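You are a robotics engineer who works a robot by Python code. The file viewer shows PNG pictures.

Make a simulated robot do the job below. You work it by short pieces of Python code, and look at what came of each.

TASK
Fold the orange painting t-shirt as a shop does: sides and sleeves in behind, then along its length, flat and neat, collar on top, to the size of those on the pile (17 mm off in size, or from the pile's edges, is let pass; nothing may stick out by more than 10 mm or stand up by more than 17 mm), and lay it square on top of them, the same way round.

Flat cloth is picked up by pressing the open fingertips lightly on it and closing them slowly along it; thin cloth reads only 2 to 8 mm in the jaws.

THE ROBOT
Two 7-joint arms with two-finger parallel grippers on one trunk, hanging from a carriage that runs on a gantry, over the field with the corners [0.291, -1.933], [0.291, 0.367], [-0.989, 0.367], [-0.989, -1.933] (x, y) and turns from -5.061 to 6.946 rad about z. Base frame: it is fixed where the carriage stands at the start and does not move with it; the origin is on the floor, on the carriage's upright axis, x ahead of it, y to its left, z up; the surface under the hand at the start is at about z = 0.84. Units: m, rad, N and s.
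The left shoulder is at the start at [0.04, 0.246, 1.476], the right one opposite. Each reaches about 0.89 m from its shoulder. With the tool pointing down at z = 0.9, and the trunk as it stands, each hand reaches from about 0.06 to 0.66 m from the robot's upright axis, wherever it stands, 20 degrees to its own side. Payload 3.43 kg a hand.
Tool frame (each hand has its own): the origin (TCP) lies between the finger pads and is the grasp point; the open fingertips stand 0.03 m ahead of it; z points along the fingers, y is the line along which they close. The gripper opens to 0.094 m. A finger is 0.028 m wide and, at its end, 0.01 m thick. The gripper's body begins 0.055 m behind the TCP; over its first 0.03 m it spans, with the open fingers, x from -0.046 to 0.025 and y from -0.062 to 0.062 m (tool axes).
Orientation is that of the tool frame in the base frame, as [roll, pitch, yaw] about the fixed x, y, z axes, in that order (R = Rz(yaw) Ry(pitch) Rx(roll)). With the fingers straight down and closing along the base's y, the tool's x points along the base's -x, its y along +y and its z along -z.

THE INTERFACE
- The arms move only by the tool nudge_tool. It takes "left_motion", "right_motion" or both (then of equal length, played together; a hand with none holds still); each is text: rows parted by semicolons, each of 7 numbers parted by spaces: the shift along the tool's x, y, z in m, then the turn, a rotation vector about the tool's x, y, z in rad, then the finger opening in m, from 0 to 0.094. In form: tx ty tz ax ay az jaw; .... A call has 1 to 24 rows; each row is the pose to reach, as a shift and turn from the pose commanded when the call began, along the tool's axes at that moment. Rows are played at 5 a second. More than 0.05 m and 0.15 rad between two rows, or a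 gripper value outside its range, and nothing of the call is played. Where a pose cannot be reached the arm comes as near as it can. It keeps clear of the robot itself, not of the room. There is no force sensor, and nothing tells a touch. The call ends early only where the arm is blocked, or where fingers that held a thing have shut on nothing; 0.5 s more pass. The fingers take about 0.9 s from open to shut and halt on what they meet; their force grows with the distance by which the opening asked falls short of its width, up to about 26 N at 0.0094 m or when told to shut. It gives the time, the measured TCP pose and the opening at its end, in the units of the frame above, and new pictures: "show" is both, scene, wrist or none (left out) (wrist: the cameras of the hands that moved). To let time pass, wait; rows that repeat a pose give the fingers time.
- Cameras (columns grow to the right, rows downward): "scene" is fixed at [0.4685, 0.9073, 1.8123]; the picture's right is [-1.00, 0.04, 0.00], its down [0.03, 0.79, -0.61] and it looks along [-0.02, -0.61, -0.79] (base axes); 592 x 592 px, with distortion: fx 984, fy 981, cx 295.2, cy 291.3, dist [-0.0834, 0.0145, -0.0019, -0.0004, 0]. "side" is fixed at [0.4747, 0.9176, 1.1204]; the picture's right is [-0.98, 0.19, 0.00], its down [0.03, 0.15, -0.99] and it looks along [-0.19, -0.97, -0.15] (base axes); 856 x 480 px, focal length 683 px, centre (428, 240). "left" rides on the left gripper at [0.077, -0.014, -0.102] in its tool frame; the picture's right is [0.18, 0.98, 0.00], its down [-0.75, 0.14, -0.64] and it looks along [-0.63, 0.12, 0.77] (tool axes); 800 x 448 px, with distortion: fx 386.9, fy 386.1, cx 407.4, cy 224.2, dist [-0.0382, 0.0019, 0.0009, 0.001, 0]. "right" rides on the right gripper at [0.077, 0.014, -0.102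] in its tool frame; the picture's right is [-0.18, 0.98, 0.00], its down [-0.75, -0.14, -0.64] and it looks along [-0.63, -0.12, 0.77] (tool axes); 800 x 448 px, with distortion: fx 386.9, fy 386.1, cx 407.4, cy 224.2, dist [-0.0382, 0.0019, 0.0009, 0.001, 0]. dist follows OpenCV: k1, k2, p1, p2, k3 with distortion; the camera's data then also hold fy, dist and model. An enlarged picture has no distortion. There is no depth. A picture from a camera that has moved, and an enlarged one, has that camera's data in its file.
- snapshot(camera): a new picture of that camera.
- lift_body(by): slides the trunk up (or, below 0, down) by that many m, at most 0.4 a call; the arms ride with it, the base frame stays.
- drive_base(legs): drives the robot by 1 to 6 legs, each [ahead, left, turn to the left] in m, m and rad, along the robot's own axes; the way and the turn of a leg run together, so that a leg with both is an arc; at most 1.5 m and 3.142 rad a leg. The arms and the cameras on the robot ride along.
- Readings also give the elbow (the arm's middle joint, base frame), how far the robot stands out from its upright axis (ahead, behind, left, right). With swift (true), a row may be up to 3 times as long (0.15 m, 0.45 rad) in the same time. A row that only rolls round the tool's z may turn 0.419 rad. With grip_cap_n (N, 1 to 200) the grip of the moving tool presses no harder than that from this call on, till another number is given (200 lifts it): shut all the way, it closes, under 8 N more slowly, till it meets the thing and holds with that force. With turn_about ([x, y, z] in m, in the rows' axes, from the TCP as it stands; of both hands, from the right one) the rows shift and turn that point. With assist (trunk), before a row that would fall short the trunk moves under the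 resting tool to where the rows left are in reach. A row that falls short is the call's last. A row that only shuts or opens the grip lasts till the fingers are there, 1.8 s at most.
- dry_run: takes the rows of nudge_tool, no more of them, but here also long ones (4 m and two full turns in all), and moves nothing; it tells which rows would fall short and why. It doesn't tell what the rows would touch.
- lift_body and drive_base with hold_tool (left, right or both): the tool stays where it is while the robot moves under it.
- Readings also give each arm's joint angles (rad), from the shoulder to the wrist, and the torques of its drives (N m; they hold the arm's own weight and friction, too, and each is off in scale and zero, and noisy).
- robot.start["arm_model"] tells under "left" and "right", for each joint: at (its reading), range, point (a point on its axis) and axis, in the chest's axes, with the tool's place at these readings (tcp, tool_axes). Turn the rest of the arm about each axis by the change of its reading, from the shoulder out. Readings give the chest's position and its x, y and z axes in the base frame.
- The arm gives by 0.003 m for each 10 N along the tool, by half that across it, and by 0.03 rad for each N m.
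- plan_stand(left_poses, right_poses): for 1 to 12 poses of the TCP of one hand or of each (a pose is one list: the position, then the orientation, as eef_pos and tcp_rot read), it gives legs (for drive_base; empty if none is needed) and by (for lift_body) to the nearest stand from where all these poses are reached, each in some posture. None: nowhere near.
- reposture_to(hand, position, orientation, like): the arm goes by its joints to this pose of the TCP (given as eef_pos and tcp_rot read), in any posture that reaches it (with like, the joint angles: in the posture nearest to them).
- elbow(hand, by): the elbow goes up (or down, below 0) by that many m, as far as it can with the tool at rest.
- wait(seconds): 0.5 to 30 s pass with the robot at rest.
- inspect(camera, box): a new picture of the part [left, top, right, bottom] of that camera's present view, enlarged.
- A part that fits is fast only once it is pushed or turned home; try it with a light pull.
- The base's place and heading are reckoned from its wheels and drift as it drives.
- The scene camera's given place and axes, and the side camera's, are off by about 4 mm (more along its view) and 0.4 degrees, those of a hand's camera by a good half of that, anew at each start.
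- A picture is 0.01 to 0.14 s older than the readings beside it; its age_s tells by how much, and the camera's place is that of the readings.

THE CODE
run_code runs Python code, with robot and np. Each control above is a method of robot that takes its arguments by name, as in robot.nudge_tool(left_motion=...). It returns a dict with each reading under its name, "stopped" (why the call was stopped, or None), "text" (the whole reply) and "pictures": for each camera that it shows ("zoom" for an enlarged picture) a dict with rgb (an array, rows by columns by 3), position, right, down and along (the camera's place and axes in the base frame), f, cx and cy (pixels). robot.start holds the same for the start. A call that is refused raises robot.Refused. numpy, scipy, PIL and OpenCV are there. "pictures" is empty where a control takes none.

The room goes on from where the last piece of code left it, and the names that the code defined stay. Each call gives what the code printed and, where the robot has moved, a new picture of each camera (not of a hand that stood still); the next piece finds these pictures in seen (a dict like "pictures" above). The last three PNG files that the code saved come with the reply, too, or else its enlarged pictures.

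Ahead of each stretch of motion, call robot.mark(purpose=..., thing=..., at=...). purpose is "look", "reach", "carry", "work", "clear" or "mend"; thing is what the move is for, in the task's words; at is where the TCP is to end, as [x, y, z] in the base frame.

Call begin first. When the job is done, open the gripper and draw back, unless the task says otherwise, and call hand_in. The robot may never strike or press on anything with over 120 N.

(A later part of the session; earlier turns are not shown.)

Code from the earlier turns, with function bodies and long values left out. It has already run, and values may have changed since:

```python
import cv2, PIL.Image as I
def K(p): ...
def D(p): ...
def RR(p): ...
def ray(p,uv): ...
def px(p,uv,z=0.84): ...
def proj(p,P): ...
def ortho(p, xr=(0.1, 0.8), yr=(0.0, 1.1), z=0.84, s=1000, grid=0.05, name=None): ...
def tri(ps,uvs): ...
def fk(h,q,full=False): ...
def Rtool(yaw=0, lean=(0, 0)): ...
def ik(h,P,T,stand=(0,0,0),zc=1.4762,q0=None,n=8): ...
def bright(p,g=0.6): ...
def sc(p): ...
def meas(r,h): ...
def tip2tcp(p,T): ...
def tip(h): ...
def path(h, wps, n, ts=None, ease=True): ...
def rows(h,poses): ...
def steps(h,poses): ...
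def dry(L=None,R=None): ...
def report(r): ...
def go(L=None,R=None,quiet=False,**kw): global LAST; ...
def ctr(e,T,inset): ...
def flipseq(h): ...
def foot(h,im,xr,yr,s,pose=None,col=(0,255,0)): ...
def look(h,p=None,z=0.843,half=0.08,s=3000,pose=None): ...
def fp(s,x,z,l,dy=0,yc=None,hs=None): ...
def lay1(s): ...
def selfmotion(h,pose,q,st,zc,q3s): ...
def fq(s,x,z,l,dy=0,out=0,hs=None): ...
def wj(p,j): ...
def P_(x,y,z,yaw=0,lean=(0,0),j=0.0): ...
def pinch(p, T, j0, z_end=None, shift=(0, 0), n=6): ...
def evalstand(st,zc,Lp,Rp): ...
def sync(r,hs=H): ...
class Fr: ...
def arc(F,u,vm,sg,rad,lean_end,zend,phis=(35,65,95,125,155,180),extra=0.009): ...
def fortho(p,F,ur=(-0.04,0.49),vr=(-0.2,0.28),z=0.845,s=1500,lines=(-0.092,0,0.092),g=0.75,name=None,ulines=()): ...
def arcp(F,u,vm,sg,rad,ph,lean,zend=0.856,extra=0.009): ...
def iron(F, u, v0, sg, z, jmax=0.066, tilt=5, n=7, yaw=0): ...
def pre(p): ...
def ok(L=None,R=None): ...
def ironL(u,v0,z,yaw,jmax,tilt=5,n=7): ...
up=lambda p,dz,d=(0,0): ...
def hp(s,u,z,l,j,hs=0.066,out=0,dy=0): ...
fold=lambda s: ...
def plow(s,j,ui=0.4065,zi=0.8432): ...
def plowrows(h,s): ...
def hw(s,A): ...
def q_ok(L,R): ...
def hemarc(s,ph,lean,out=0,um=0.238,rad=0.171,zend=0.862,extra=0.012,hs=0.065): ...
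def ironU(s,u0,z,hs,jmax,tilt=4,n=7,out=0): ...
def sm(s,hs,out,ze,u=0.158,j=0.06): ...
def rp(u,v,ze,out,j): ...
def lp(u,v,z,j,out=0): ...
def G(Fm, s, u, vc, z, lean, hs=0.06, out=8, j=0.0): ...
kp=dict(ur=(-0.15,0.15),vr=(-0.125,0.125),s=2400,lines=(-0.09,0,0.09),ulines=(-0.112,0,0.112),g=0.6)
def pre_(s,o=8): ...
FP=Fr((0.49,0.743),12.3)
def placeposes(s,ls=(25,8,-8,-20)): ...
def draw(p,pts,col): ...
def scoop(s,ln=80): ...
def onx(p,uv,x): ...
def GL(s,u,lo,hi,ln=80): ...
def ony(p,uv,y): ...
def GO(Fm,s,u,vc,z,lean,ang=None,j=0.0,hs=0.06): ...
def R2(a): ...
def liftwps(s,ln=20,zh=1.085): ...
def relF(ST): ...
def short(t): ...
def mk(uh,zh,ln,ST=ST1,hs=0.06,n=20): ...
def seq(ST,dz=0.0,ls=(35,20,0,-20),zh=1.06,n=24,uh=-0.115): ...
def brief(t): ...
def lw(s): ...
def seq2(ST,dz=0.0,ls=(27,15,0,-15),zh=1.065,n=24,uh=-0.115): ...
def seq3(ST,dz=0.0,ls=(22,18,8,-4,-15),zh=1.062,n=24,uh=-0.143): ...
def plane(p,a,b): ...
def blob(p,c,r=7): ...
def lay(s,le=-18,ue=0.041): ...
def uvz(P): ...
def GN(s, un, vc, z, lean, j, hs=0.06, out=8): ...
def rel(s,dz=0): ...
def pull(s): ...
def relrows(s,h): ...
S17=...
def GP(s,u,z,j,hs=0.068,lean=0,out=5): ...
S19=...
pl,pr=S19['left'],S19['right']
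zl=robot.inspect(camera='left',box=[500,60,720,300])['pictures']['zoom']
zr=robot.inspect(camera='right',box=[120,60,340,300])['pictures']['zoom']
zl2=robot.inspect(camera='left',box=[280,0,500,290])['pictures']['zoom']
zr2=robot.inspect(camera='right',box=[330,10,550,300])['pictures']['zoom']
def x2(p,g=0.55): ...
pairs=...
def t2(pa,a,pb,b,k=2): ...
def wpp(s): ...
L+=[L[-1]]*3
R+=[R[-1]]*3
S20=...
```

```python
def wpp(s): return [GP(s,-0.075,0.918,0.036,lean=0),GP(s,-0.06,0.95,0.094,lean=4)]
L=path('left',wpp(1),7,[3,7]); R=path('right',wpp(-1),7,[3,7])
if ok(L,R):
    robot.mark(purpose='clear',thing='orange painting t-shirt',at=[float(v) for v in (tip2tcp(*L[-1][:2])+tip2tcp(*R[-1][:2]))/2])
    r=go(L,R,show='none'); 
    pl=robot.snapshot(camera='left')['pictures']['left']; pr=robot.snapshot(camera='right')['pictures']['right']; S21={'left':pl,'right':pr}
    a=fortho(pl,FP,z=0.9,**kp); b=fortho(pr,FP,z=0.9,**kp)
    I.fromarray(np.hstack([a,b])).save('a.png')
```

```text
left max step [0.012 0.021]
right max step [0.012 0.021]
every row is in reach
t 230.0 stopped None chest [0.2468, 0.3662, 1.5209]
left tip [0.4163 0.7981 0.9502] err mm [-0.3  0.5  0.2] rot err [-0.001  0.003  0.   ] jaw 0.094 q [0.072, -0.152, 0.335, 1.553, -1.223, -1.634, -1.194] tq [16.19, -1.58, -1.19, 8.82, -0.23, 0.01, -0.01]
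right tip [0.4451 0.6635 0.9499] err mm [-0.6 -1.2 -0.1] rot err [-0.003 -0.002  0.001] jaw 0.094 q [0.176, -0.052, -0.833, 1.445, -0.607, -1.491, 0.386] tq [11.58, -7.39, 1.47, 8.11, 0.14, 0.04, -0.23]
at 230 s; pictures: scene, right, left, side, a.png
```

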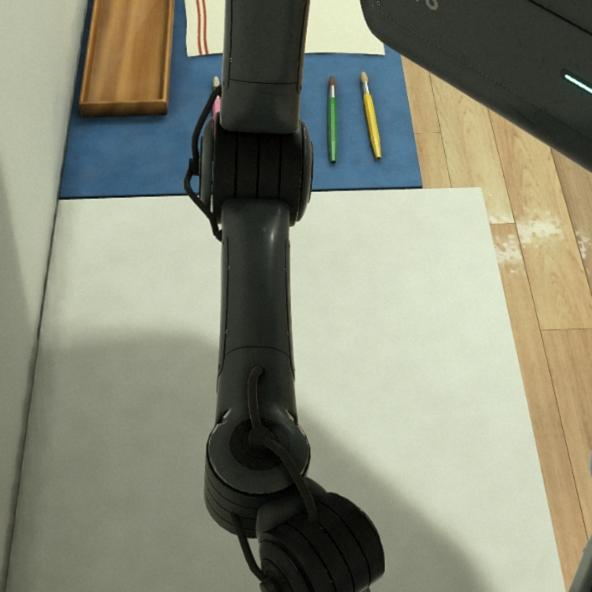

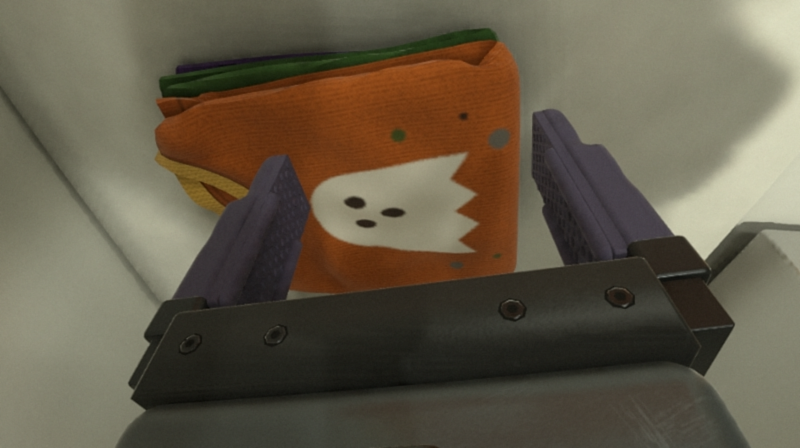

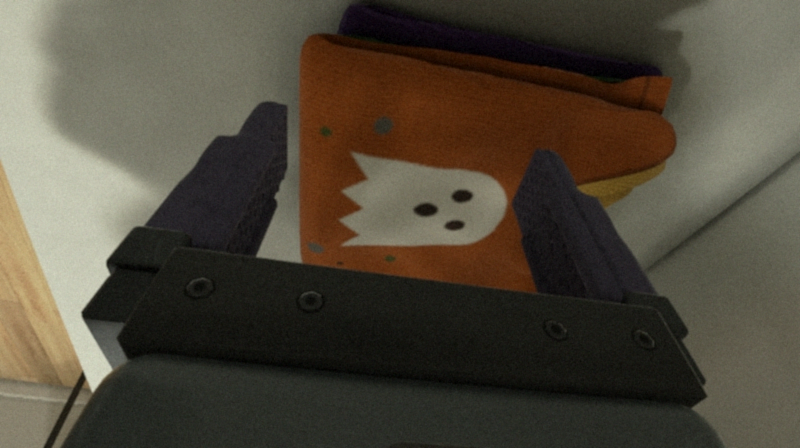

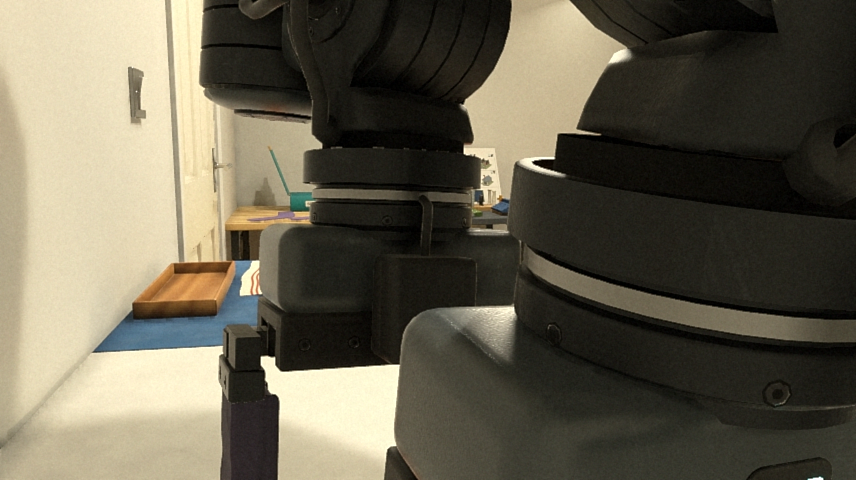

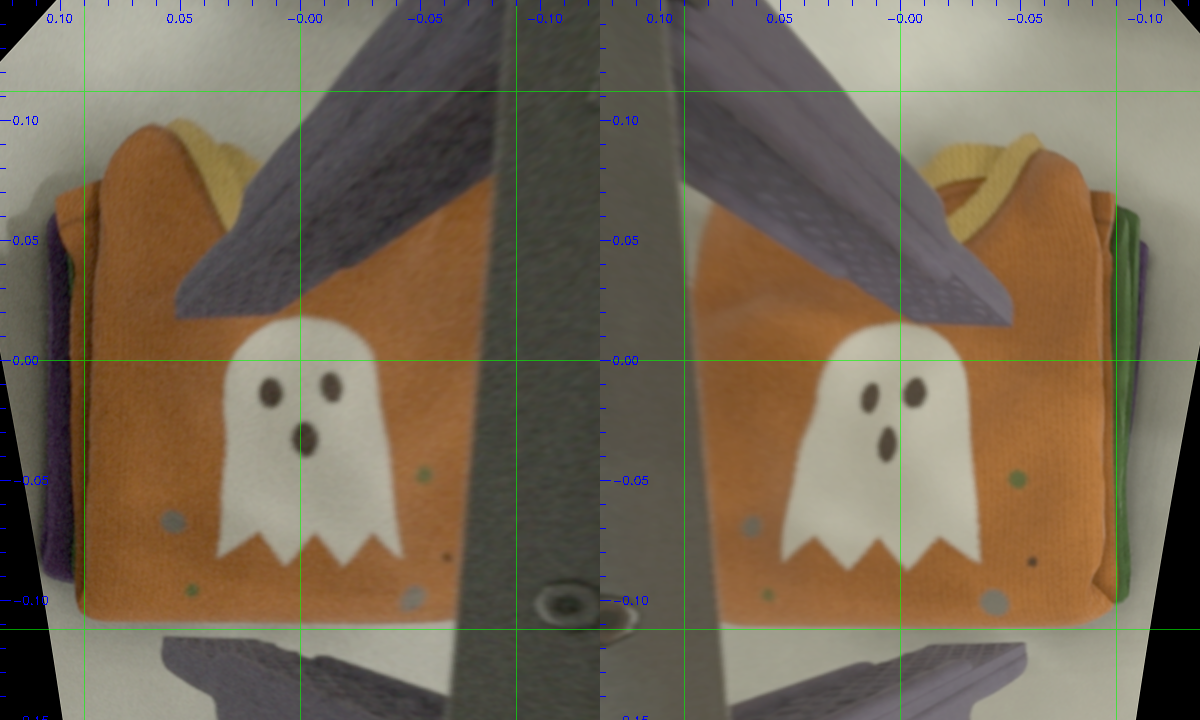

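```python
pairs={'mouth':((426,209),(393,212)),'left eye':((461,196),(366,223)),'right eye':((454,225),(354,203)),
 'ghost L corner':((350,151),(477,252)),'tooth2':((340,191),(478,221)),'tooth3':((339,221),(476,193)),'ghost R corner':((341,246),(468,152)),
 'blue spot':((383,125),(456,265)),'green spot':((390,258),(398,135)),'small green':((325,131),(497,256)),'dark':((340,263),(463,116)),'grey':((316,247),(499,139))}
for k,(a,b) in pairs.items():
    P,e=tri([pl,pr],[a,b]); print(k,uvz(P),np.round(e[0],4))
# dense height map by plane sweep on the print and weave
def sweep(pl,pr,zs=np.arange(0.885,0.925,0.001)):
    k2=dict(ur=(-0.12,0.12),vr=(-0.1,0.1),s=2000,lines=(),g=0.6); C=[]
    for z in zs:
        a=fortho(pl,FP,z=z,**k2).astype(np.float32).mean(2); b=fortho(pr,FP,z=z,**k2).astype(np.float32).mean(2)
        f=lambda x:cv2.GaussianBlur(x,(0,0),1.5)-cv2.GaussianBlur(x,(0,0),8)
        a,b=f(a),f(b); g=lambda x:cv2.GaussianBlur(x,(0,0),12)
        C.append(g(a*b)/np.sqrt(g(a*a)*g(b*b)+1))
    C=np.array(C); return zs[C.argmax(0)],C.max(0)
Z,Q=sweep(pl,pr)
for u in np.arange(0.02,-0.11,-0.015):
    print('%.3f'%u,' '.join(('%4.0f'%(Z[int((0.12-u)*2000),int((0.1-v)*2000)]*1000) if Q[int((0.12-u)*2000),int((0.1-v)*2000)]>0.7 else '   .') for v in np.arange(0.06,-0.061,-0.015)))
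```

```text
mouth [-0.035   0.0022  0.9037] 0.0013
left eye [-0.015   0.0126  0.9003] 0.0009
right eye [-0.0139 -0.0087  0.904 ] 0.0008
ghost L corner [-0.0836  0.0404  0.908 ] 0.0011
tooth2 [-0.0864  0.0123  0.9076] 0.0005
tooth3 [-0.086  -0.0108  0.9084] 0.001
ghost R corner [-0.0835 -0.0368  0.9054] 0.0012
blue spot [-0.0687  0.0562  0.905 ] 0.0009
green spot [-0.0488 -0.0496  0.9013] 0.001
small green [-0.0966  0.0488  0.9057] 0.0009
dark [-0.0829 -0.057   0.9035] 0.001
grey [-0.0996 -0.0416  0.904 ] 0.0011
0.020    .    .    .    .    .  905    .    .    .
0.005    .  901  901  900  889  904  903    .    .
-0.010    .  902  901  900  889  904  903  903    .
-0.025    .    .    .    .    .  904  903  903    .
-0.040  925  906  906    .  904  904  904  921    .
-0.055    .  907  907    .    .  904  904  904    .
-0.070  923  908  908  909  908  907    .  918    .
-0.085    .  908  908  921  908  893  906    .    .
-0.100    .    .    .  920  919    .    .    .    .
at 230 s; pictures: none, as the robot has not moved
```

```python
print('left shoulder',t2(S20['left'],(786,235),S21['left'],(676,137),1),'right shoulder',t2(S20['right'],(41,228),S21['right'],(155,130),1))
def GV(s,u,v,z,j,lean=0,out=5): return G(FP,s,u,v,z,lean,0.0,out,j)
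wl=[GV(1,-0.083,0.026,0.922,0.022),GV(1,-0.084,0.025,0.8868,0.022)]
wr=[GV(-1,-0.075,-0.112,0.94,0.022,2),GV(-1,-0.08,-0.114,0.93,0.022,0)]
L=path('left',wl,10,[6,10]); R=path('right',wr,10,[6,10]); L+=[L[-1]]*3; R+=[R[-1]]*3
if ok(L,R):
    robot.mark(purpose='work',thing='orange painting t-shirt',at=[float(v) for v in tip2tcp(*L[-1][:2])])
    r=go(L,R,show='none')
    wl=[GV(1,-0.084,0.025,0.922,0.022),GV(1,-0.075,0.118,0.945,0.06,2),GV(1,-0.06,0.122,0.955,0.094,3)]
    wr=[GV(-1,-0.083,-0.112,0.926,0.022),GV(-1,-0.084,-0.021,0.922,0.022),GV(-1,-0.084,-0.020,0.8868,0.022)]
    L=path('left',wl,14,[3,10,14]); R=path('right',wr,14,[3,10,14]); L+=[L[-1]]*3; R+=[R[-1]]*3
    if not r['stopped'] and ok(L,R):
        robot.mark(purpose='work',thing='orange painting t-shirt',at=[float(v) for v in tip2tcp(*R[-1][:2])])
        r=go(L,R,show='wrist'); S22=r['pictures']
```

```text
left shoulder (array([0.0904, 0.0729, 0.9028]), 0.0003) right shoulder (array([ 0.0744, -0.0757,  0.9071]), 0.0007)
left max step [0.012 0.015]
right max step [0.01 0.01]
every row is in reach
t 232.7 stopped None chest [0.2468, 0.3665, 1.521]
left tip [0.4032 0.751  0.891 ] err mm [0.5 1.3 4.2] rot err [ 0.004 -0.006  0.004] jaw 0.0219 q [-0.016, 0.059, -0.01, 1.471, -1.049, -1.412, -1.033] tq [8.29, 1.74, 0.36, 5.09, 0.3, 0.14, 0.05]
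right tip [0.4361 0.6141 0.9305] err mm [-0.2 -0.5  0.5] rot err [ 0.003 -0.006  0.003] jaw 0.0217 q [0.047, 0.021, -0.77, 1.55, -0.649, -1.461, 0.363] tq [8.39, -5.35, 1.0, 8.61, -0.01, 0.07, -0.2]
left max step [0.026 0.007]
right max step [0.025 0.   ]
every row is in reach
t 236.8 stopped None chest [0.2468, 0.3663, 1.5216]
left tip [0.4054 0.85   0.9551] err mm [0.2 0.6 0.2] rot err [-0.001  0.006  0.003] jaw 0.094 q [0.164, -0.122, 0.435, 1.47, -1.154, -1.669, -1.346] tq [17.11, -0.05, -1.2, 8.98, -0.19, -0.02, 0.03]
right tip [0.4123 0.7061 0.8909] err mm [0.1 0.5 4.1] rot err [ 0.    -0.002  0.002] jaw 0.0215 q [0.422, -0.169, -1.04, 0.983, -0.744, -1.152, 0.693] tq [11.33, -5.65, 2.25, 4.49, 0.35, 0.2, -0.21]
at 237 s; pictures: scene, right, left, side
```

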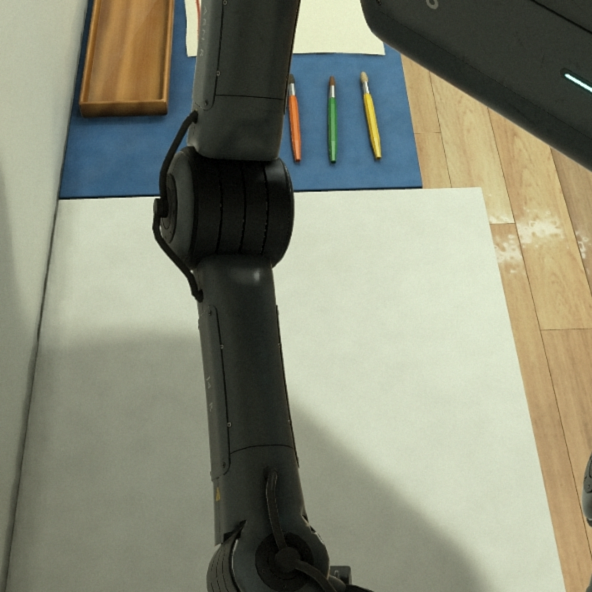

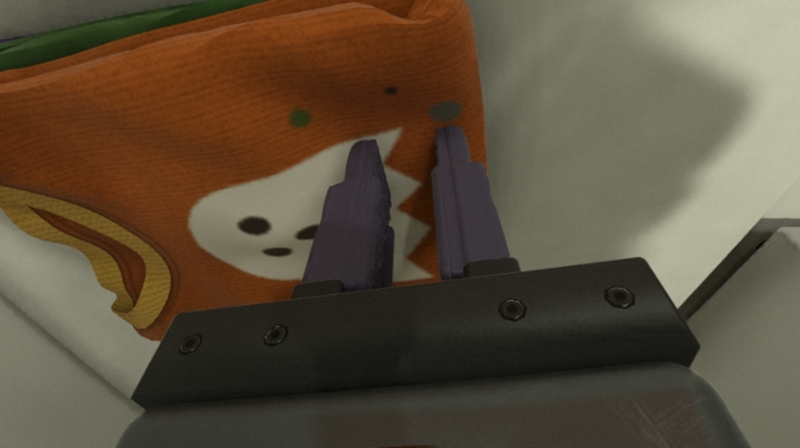

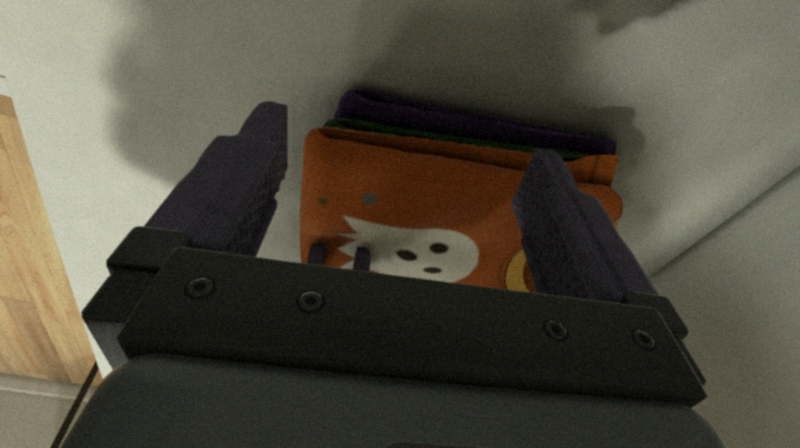

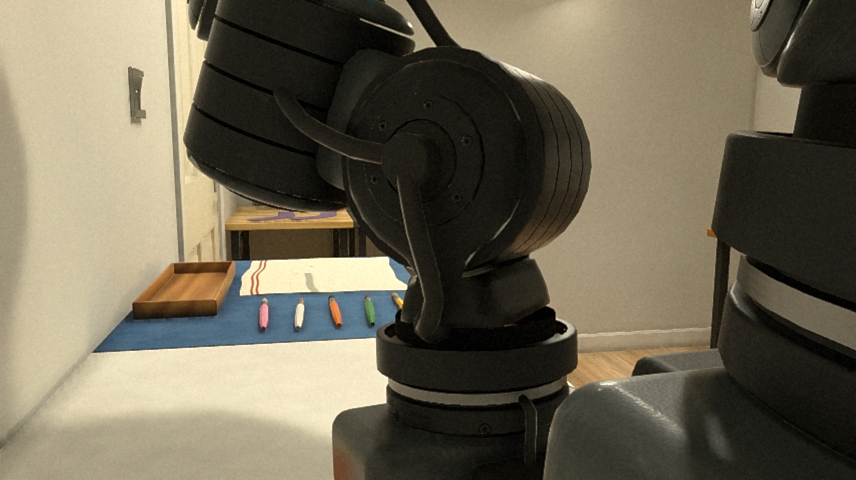

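```python
wl=[GV(1,-0.058,0.122,0.958,0.094,3),GV(1,0.02,0.085,0.985,0.094,8)]
wr=[GV(-1,-0.083,-0.021,0.92,0.022),GV(-1,0.02,-0.083,0.985,0.094,8)]
L=path('left',wl,11,[3,11]); R=path('right',wr,11,[3,11])
if ok(L,R):
    robot.mark(purpose='clear',thing='orange painting t-shirt',at=[float(v) for v in (tip2tcp(*L[-1][:2])+tip2tcp(*R[-1][:2]))/2])
    r=go(L,R,show='none')
    pl=robot.snapshot(camera='left')['pictures']['left']; pr=robot.snapshot(camera='right')['pictures']['right']; S23={'left':pl,'right':pr}
    a=fortho(pl,FP,z=0.9,**kp); b=fortho(pr,FP,z=0.9,**kp)
    I.fromarray(np.hstack([a,b])).save('a.png')
```

```text
left max step [0.016 0.015]
right max step [0.023 0.023]
every row is in reach
t 239.5 stopped None chest [0.2467, 0.3663, 1.5214]
left tip [0.4913 0.8304 0.985 ] err mm [-0.1  0.1  0. ] rot err [-0.001  0.     0.002] jaw 0.094 q [0.232, -0.141, 0.271, 1.44, -1.08, -1.611, -1.253] tq [19.61, -2.51, -1.2, 8.97, -0.19, 0.21, 0.02]
right tip [0.527  0.665  0.9848] err mm [-0.2 -1.2 -0.2] rot err [ 0.001 -0.001  0.004] jaw 0.094 q [0.291, -0.047, -0.644, 1.428, -1.175, -1.524, 0.757] tq [14.2, -5.88, 2.24, 7.86, 0.13, -0.04, -0.25]
at 239 s; pictures: scene, right, left, side, a.png
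```

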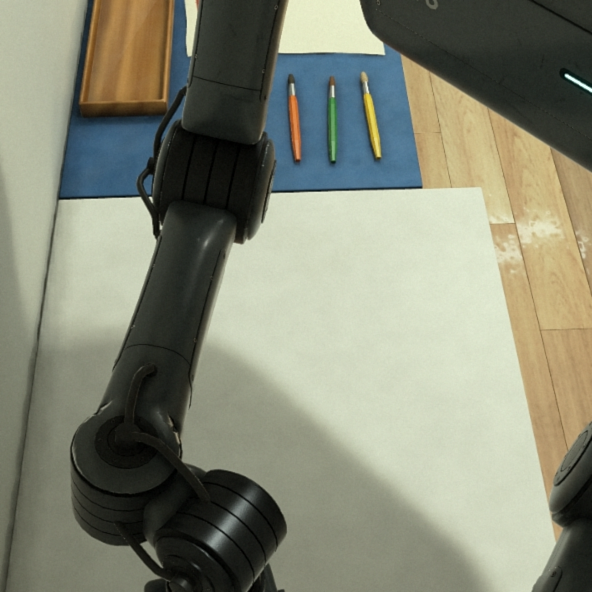

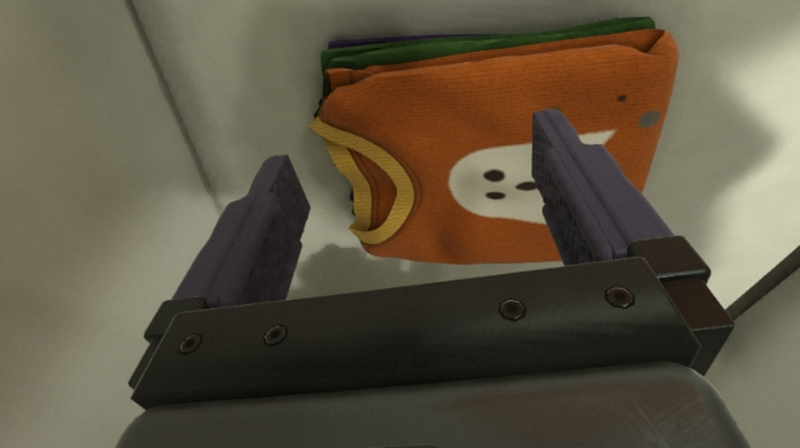

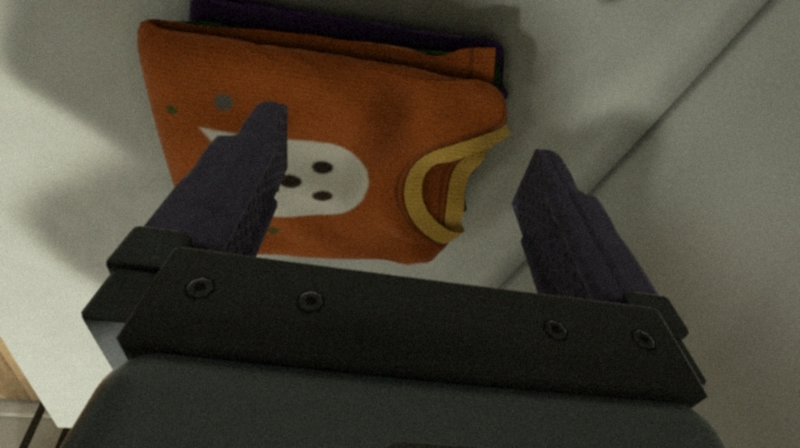

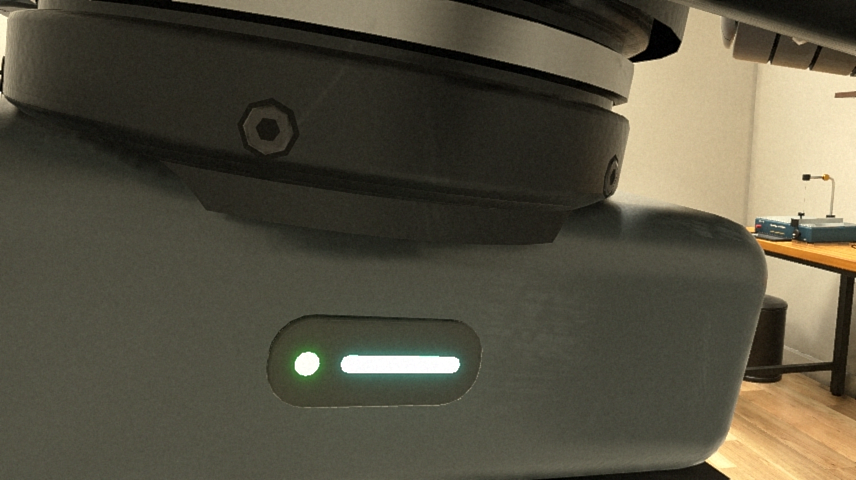

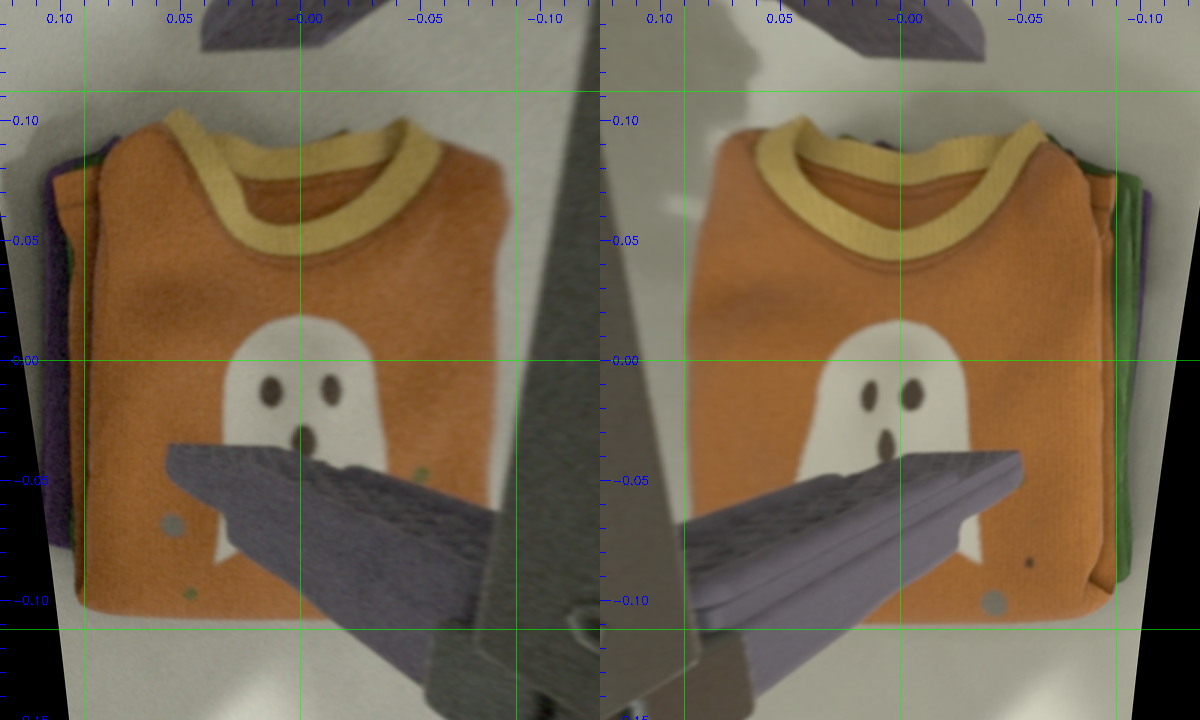

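```python
print('cams',uvz(pl['position']),uvz(pr['position']))
zl=robot.inspect(camera='left',box=[110,0,560,280])['pictures']['zoom']; zr=robot.inspect(camera='right',box=[270,0,720,280])['pictures']['zoom']
I.fromarray(x2(zl)).save('a.png'); I.fromarray(x2(zr,0.6)).save('b.png')
Z,Q=sweep(zl,zr,np.arange(0.888,0.918,0.0005))
print('      ',' '.join('%4.0f'%(v*1000) for v in np.arange(0.06,-0.061,-0.015)))
for u in np.arange(0.10,-0.05,-0.0125):
    print('%6.3f'%u,' '.join(('%4.0f'%(Z[int((0.12-u)*2000),int((0.1-v)*2000)]*1000) if Q[int((0.12-u)*2000),int((0.1-v)*2000)]>0.6 else '   .') for v in np.arange(0.06,-0.061,-0.015)))
```

```text
cams [-0.0117  0.1726  1.1069] [-0.0123 -0.1717  1.1069]
         60   45   30   15    0  -15  -30  -45  -60
 0.100    .    .    .    .    .    .    .    .  918
 0.088    .    .    .  898    .  889    .    .    .
 0.075    .  908    .  898    .    .  898    .    .
 0.063    .  907    .  899    .  896  899  902    .
 0.050    .    .  902  901    .  897  899  901    .
 0.038    .    .  902  902    .  896  898    .    .
 0.025    .  904    .  897    .  904  904    .    .
 0.013    .    .  900  899    .  904  904    .    .
 0.000    .  901  901  900  889  904  903  903    .
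-0.012    .  902  901  900  889  904  903  903    .
-0.025    .  902  902    .  889  904  903  903    .
-0.037    .    .    .    .  905    .    .    .    .
-0.050    .    .    .    .    .    .    .    .    .
at 239 s; pictures: a.png, b.png
```

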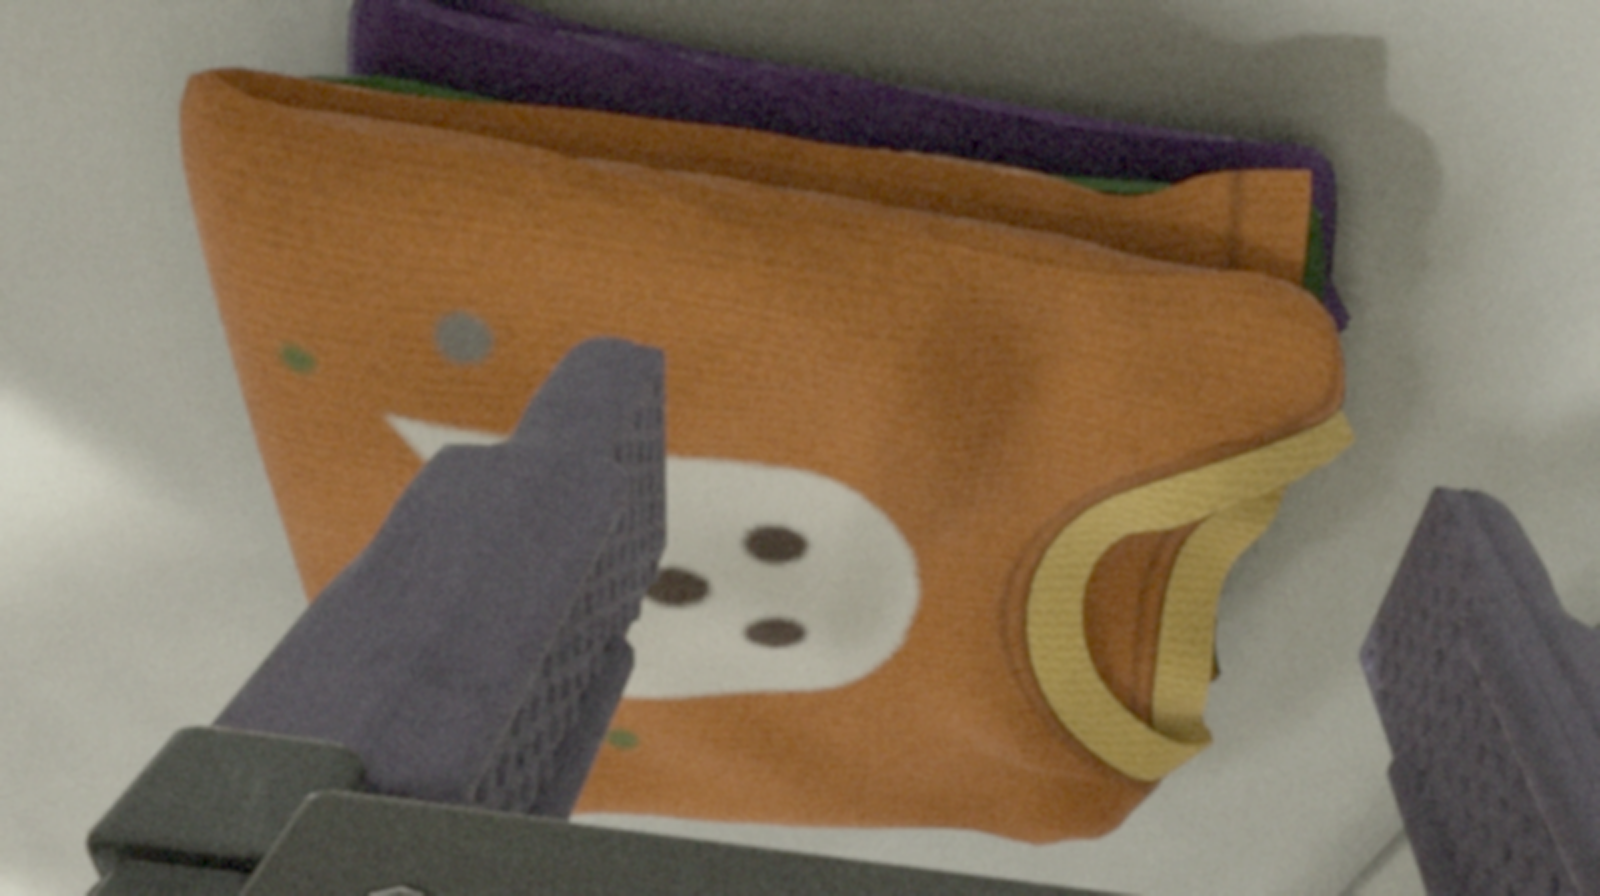

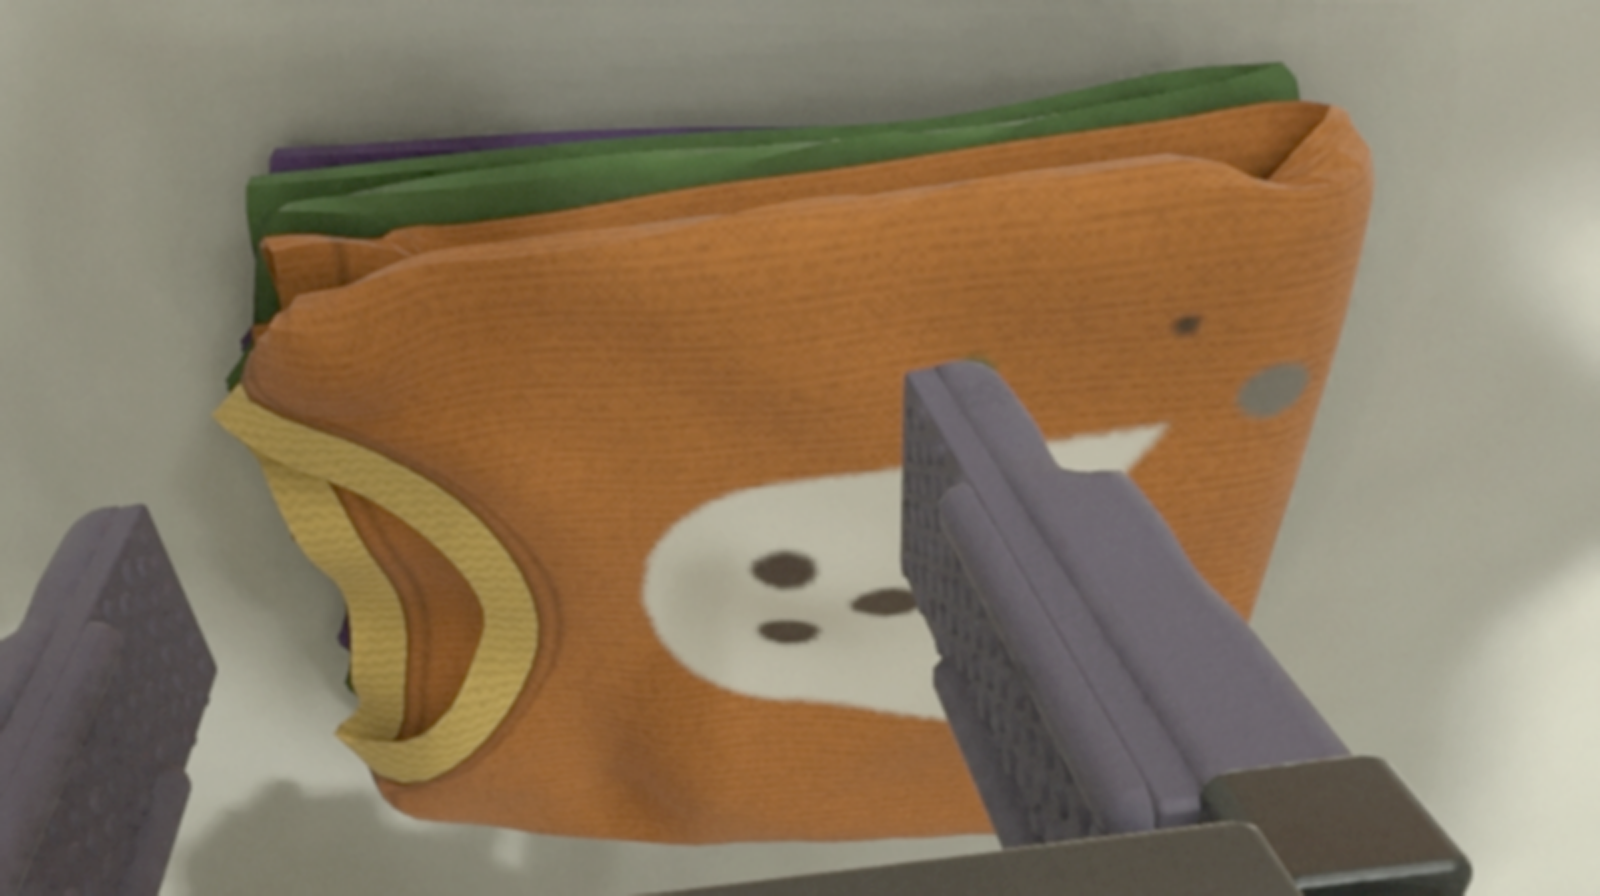

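```python
wl=[GV(1,0.064,0.054,0.925,0.004,2,5),GV(1,0.066,0.052,0.8868,0.0,0,4)]
wr=[GV(-1,0.02,-0.10,0.985,0.094,8),GV(-1,0.02,-0.102,0.985,0.094,8)]
L=path('left',wl,11,[7,11]); R=path('right',wr,11,[7,11])
L=[(p_,T_,float(np.interp(i,[0,4],[0.075,0.0]))) for i,(p_,T_,j_) in enumerate(L)]
print(brief(robot.dry_run(left_motion=rows('left',L))['text']))
Rr=None if robot.dry_run(left_motion=rows('left',L))['text'].startswith('every') else R
if ok(L,Rr):
    robot.mark(purpose='work',thing='orange painting t-shirt',at=[float(v) for v in tip2tcp(*L[-1][:2])])
    r=go(L,Rr,show='none'); r=robot.wait(seconds=2.0)
    wl=[GV(1,0.066,0.053,0.922,0,0,4),GV(1,0.069,0.105,0.922,0,2,8),GV(1,0.070,0.125,0.90,0,2,10),GV(1,0.070,0.122,0.868,0,2,10)]
    L=path('left',wl,12,[3,6.5,9,12])
    if ok(L,None):
        robot.mark(purpose='reach',thing='orange painting t-shirt',at=[float(v) for v in tip2tcp(*L[-1][:2])])
        r=go(L,None,show='none')
        pl=robot.snapshot(camera='left')['pictures']['left']; pr=robot.snapshot(camera='right')['pictures']['right']; S24={'left':pl,'right':pr}
        zl=robot.inspect(camera='left',box=[260,60,580,280])['pictures']['zoom']; I.fromarray(bright(zl,0.55)['rgb']).save('a.png')
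        I.fromarray(fortho(pr,FP,z=0.9,**kp)).save('b.png')
```

```text
OK
left max step [0.015 0.02 ]
every row is in reach
t 242.2 stopped None chest [0.2468, 0.3664, 1.5216]
left tip [0.5444 0.809  0.8907] err mm [0.9 1.2 3.9] rot err [-0.002 -0.002  0.001] jaw 0.0 q [0.447, 0.019, -0.234, 0.892, -0.7, -1.279, -1.21] tq [20.97, -1.13, 0.61, 5.98, 0.42, 0.34, 0.02]
right tip [0.5271 0.6655 0.9851] err mm [-0.1 -0.7  0.1] rot err [-0.    -0.001  0.004] jaw 0.094 q [0.293, -0.049, -0.646, 1.426, -1.175, -1.524, 0.757] tq [13.72, -5.11, 1.92, 8.08, 0.15, 0.0, -0.21]
left max step [0.026 0.03 ]
every row is in reach
t 246.9 stopped None chest [0.2469, 0.3663, 1.5214]
left tip [0.533  0.877  0.8681] err mm [ 0.6 -0.2  0.1] rot err [0.003 0.002 0.001] jaw 0.0 q [0.663, 0.059, -0.106, 0.443, -0.613, -1.07, -1.501] tq [27.83, 0.87, 0.66, 8.27, -0.34, 0.02, 0.08]
right tip [0.5275 0.6654 0.9853] err mm [ 0.2 -0.8  0.3] rot err [ 0.    -0.003  0.004] jaw 0.094 q [0.291, -0.049, -0.642, 1.428, -1.176, -1.525, 0.757] tq [13.7, -5.57, 1.81, 7.92, 0.14, 0.08, -0.22]
at 247 s; pictures: scene, left, side, a.png, b.png
```

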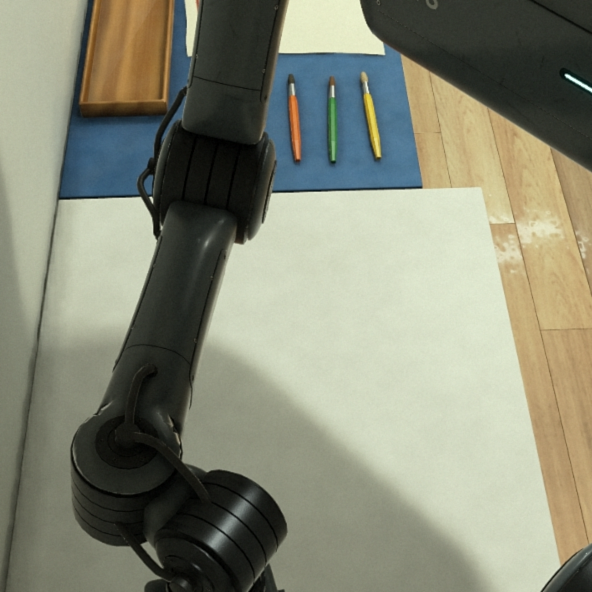

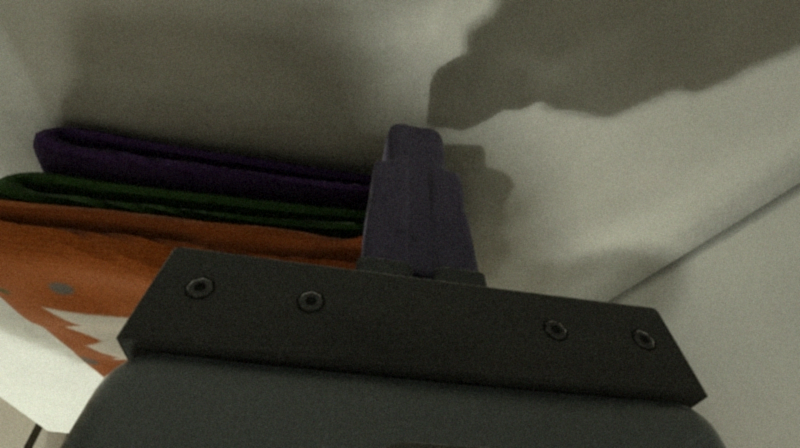

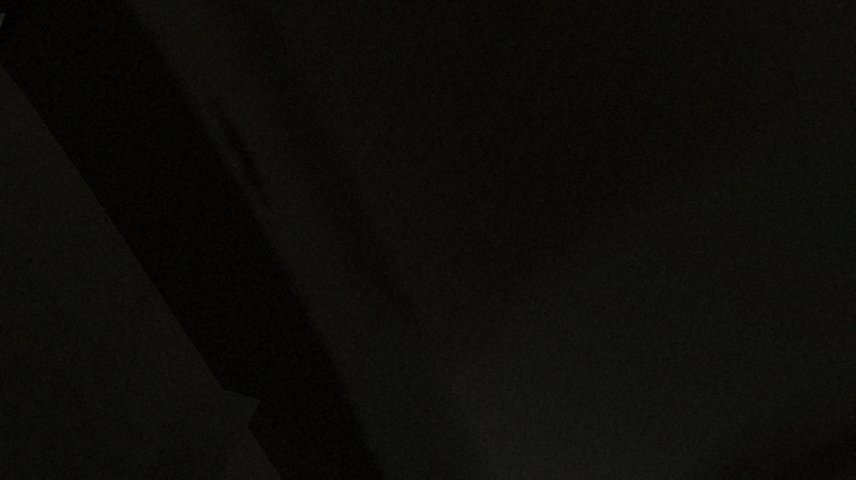

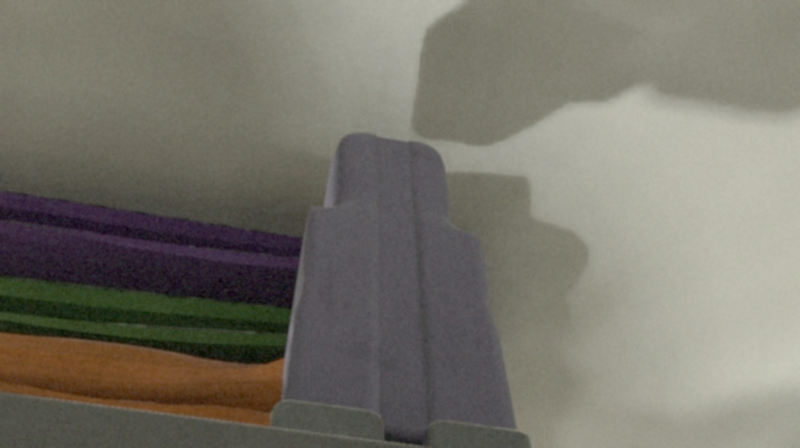

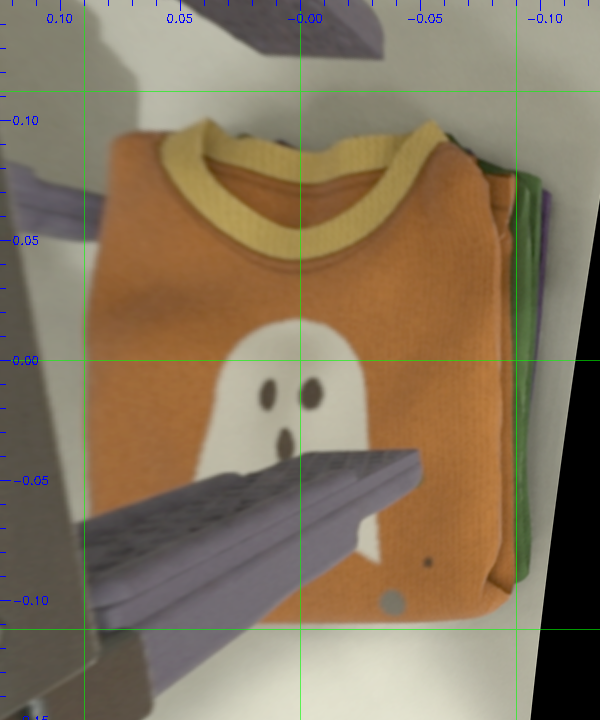

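```python
wl=[GV(1,0.070,0.109,0.869,0,2,10),GV(1,0.070,0.105,0.875,0,2,10),GV(1,0.070,0.101,0.8795,0,2,10),GV(1,0.070,0.095,0.8805,0,2,10)]
L=path('left',wl,9,[2.5,4.5,6.5,9]); L+=[L[-1]]*4
if ok(L,None):
    robot.mark(purpose='work',thing='orange painting t-shirt',at=[float(v) for v in tip2tcp(*L[-1][:2])])
    r=go(L,None,show='wrist'); S25=r['pictures']; I.fromarray(bright(S25['left'],0.55)['rgb']).save('a.png')
    wl=[GV(1,0.070,0.118,0.888,0,2,10),GV(1,0.062,0.12,0.925,0.03,4,8),GV(1,0.04,0.095,0.975,0.094,8,5)]
    L=path('left',wl,10,[3,6,10])
    if ok(L,None):
        robot.mark(purpose='clear',thing='orange painting t-shirt',at=[float(v) for v in tip2tcp(*L[-1][:2])])
        r=go(L,None,show='none')
        pl=robot.snapshot(camera='left')['pictures']['left']; pr=robot.snapshot(camera='right')['pictures']['right']; S26={'left':pl,'right':pr}
        I.fromarray(np.hstack([fortho(S23['left'],FP,z=0.883,**kp),fortho(pl,FP,z=0.883,**kp),fortho(pr,FP,z=0.9,**kp)])).save('b.png')
        zl=robot.inspect(camera='left',box=[280,0,560,200])['pictures']['zoom']; I.fromarray(x2(zl)).save('c.png')
```

```text
left max step [0.005 0.   ]
every row is in reach
t 249.5 stopped None chest [0.2468, 0.3663, 1.5215]
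left tip [0.5379 0.8509 0.8807] err mm [-0.2  0.1  0.2] rot err [0.003 0.002 0.001] jaw 0.0 q [0.552, 0.038, -0.087, 0.667, -0.693, -1.178, -1.391] tq [26.67, -0.84, 0.52, 7.98, -0.4, 0.03, 0.08]
right tip [0.5271 0.6654 0.9852] err mm [-0.1 -0.8  0.2] rot err [-0.    -0.001  0.004] jaw 0.094 q [0.291, -0.049, -0.644, 1.426, -1.175, -1.525, 0.757] tq [13.82, -5.49, 1.78, 7.94, 0.22, 0.05, -0.2]
left max step [0.019 0.026]
every row is in reach
t 251.9 stopped None chest [0.2467, 0.3661, 1.5215]
left tip [0.5081 0.8437 0.9747] err mm [-0.8 -0.6 -0.3] rot err [ 0.001 -0.003 -0.003] jaw 0.0937 q [0.304, -0.047, 0.173, 1.307, -1.112, -1.503, -1.14] tq [23.14, -0.77, -0.35, 8.64, -0.08, 0.07, 0.07]
right tip [0.5269 0.6651 0.985 ] err mm [-0.3 -1.1  0. ] rot err [-0.    -0.001  0.004] jaw 0.094 q [0.291, -0.049, -0.642, 1.426, -1.176, -1.525, 0.757] tq [13.82, -4.89, 1.57, 8.45, 0.28, 0.05, -0.16]
at 252 s; pictures: scene, left, side, a.png, b.png, c.png
```

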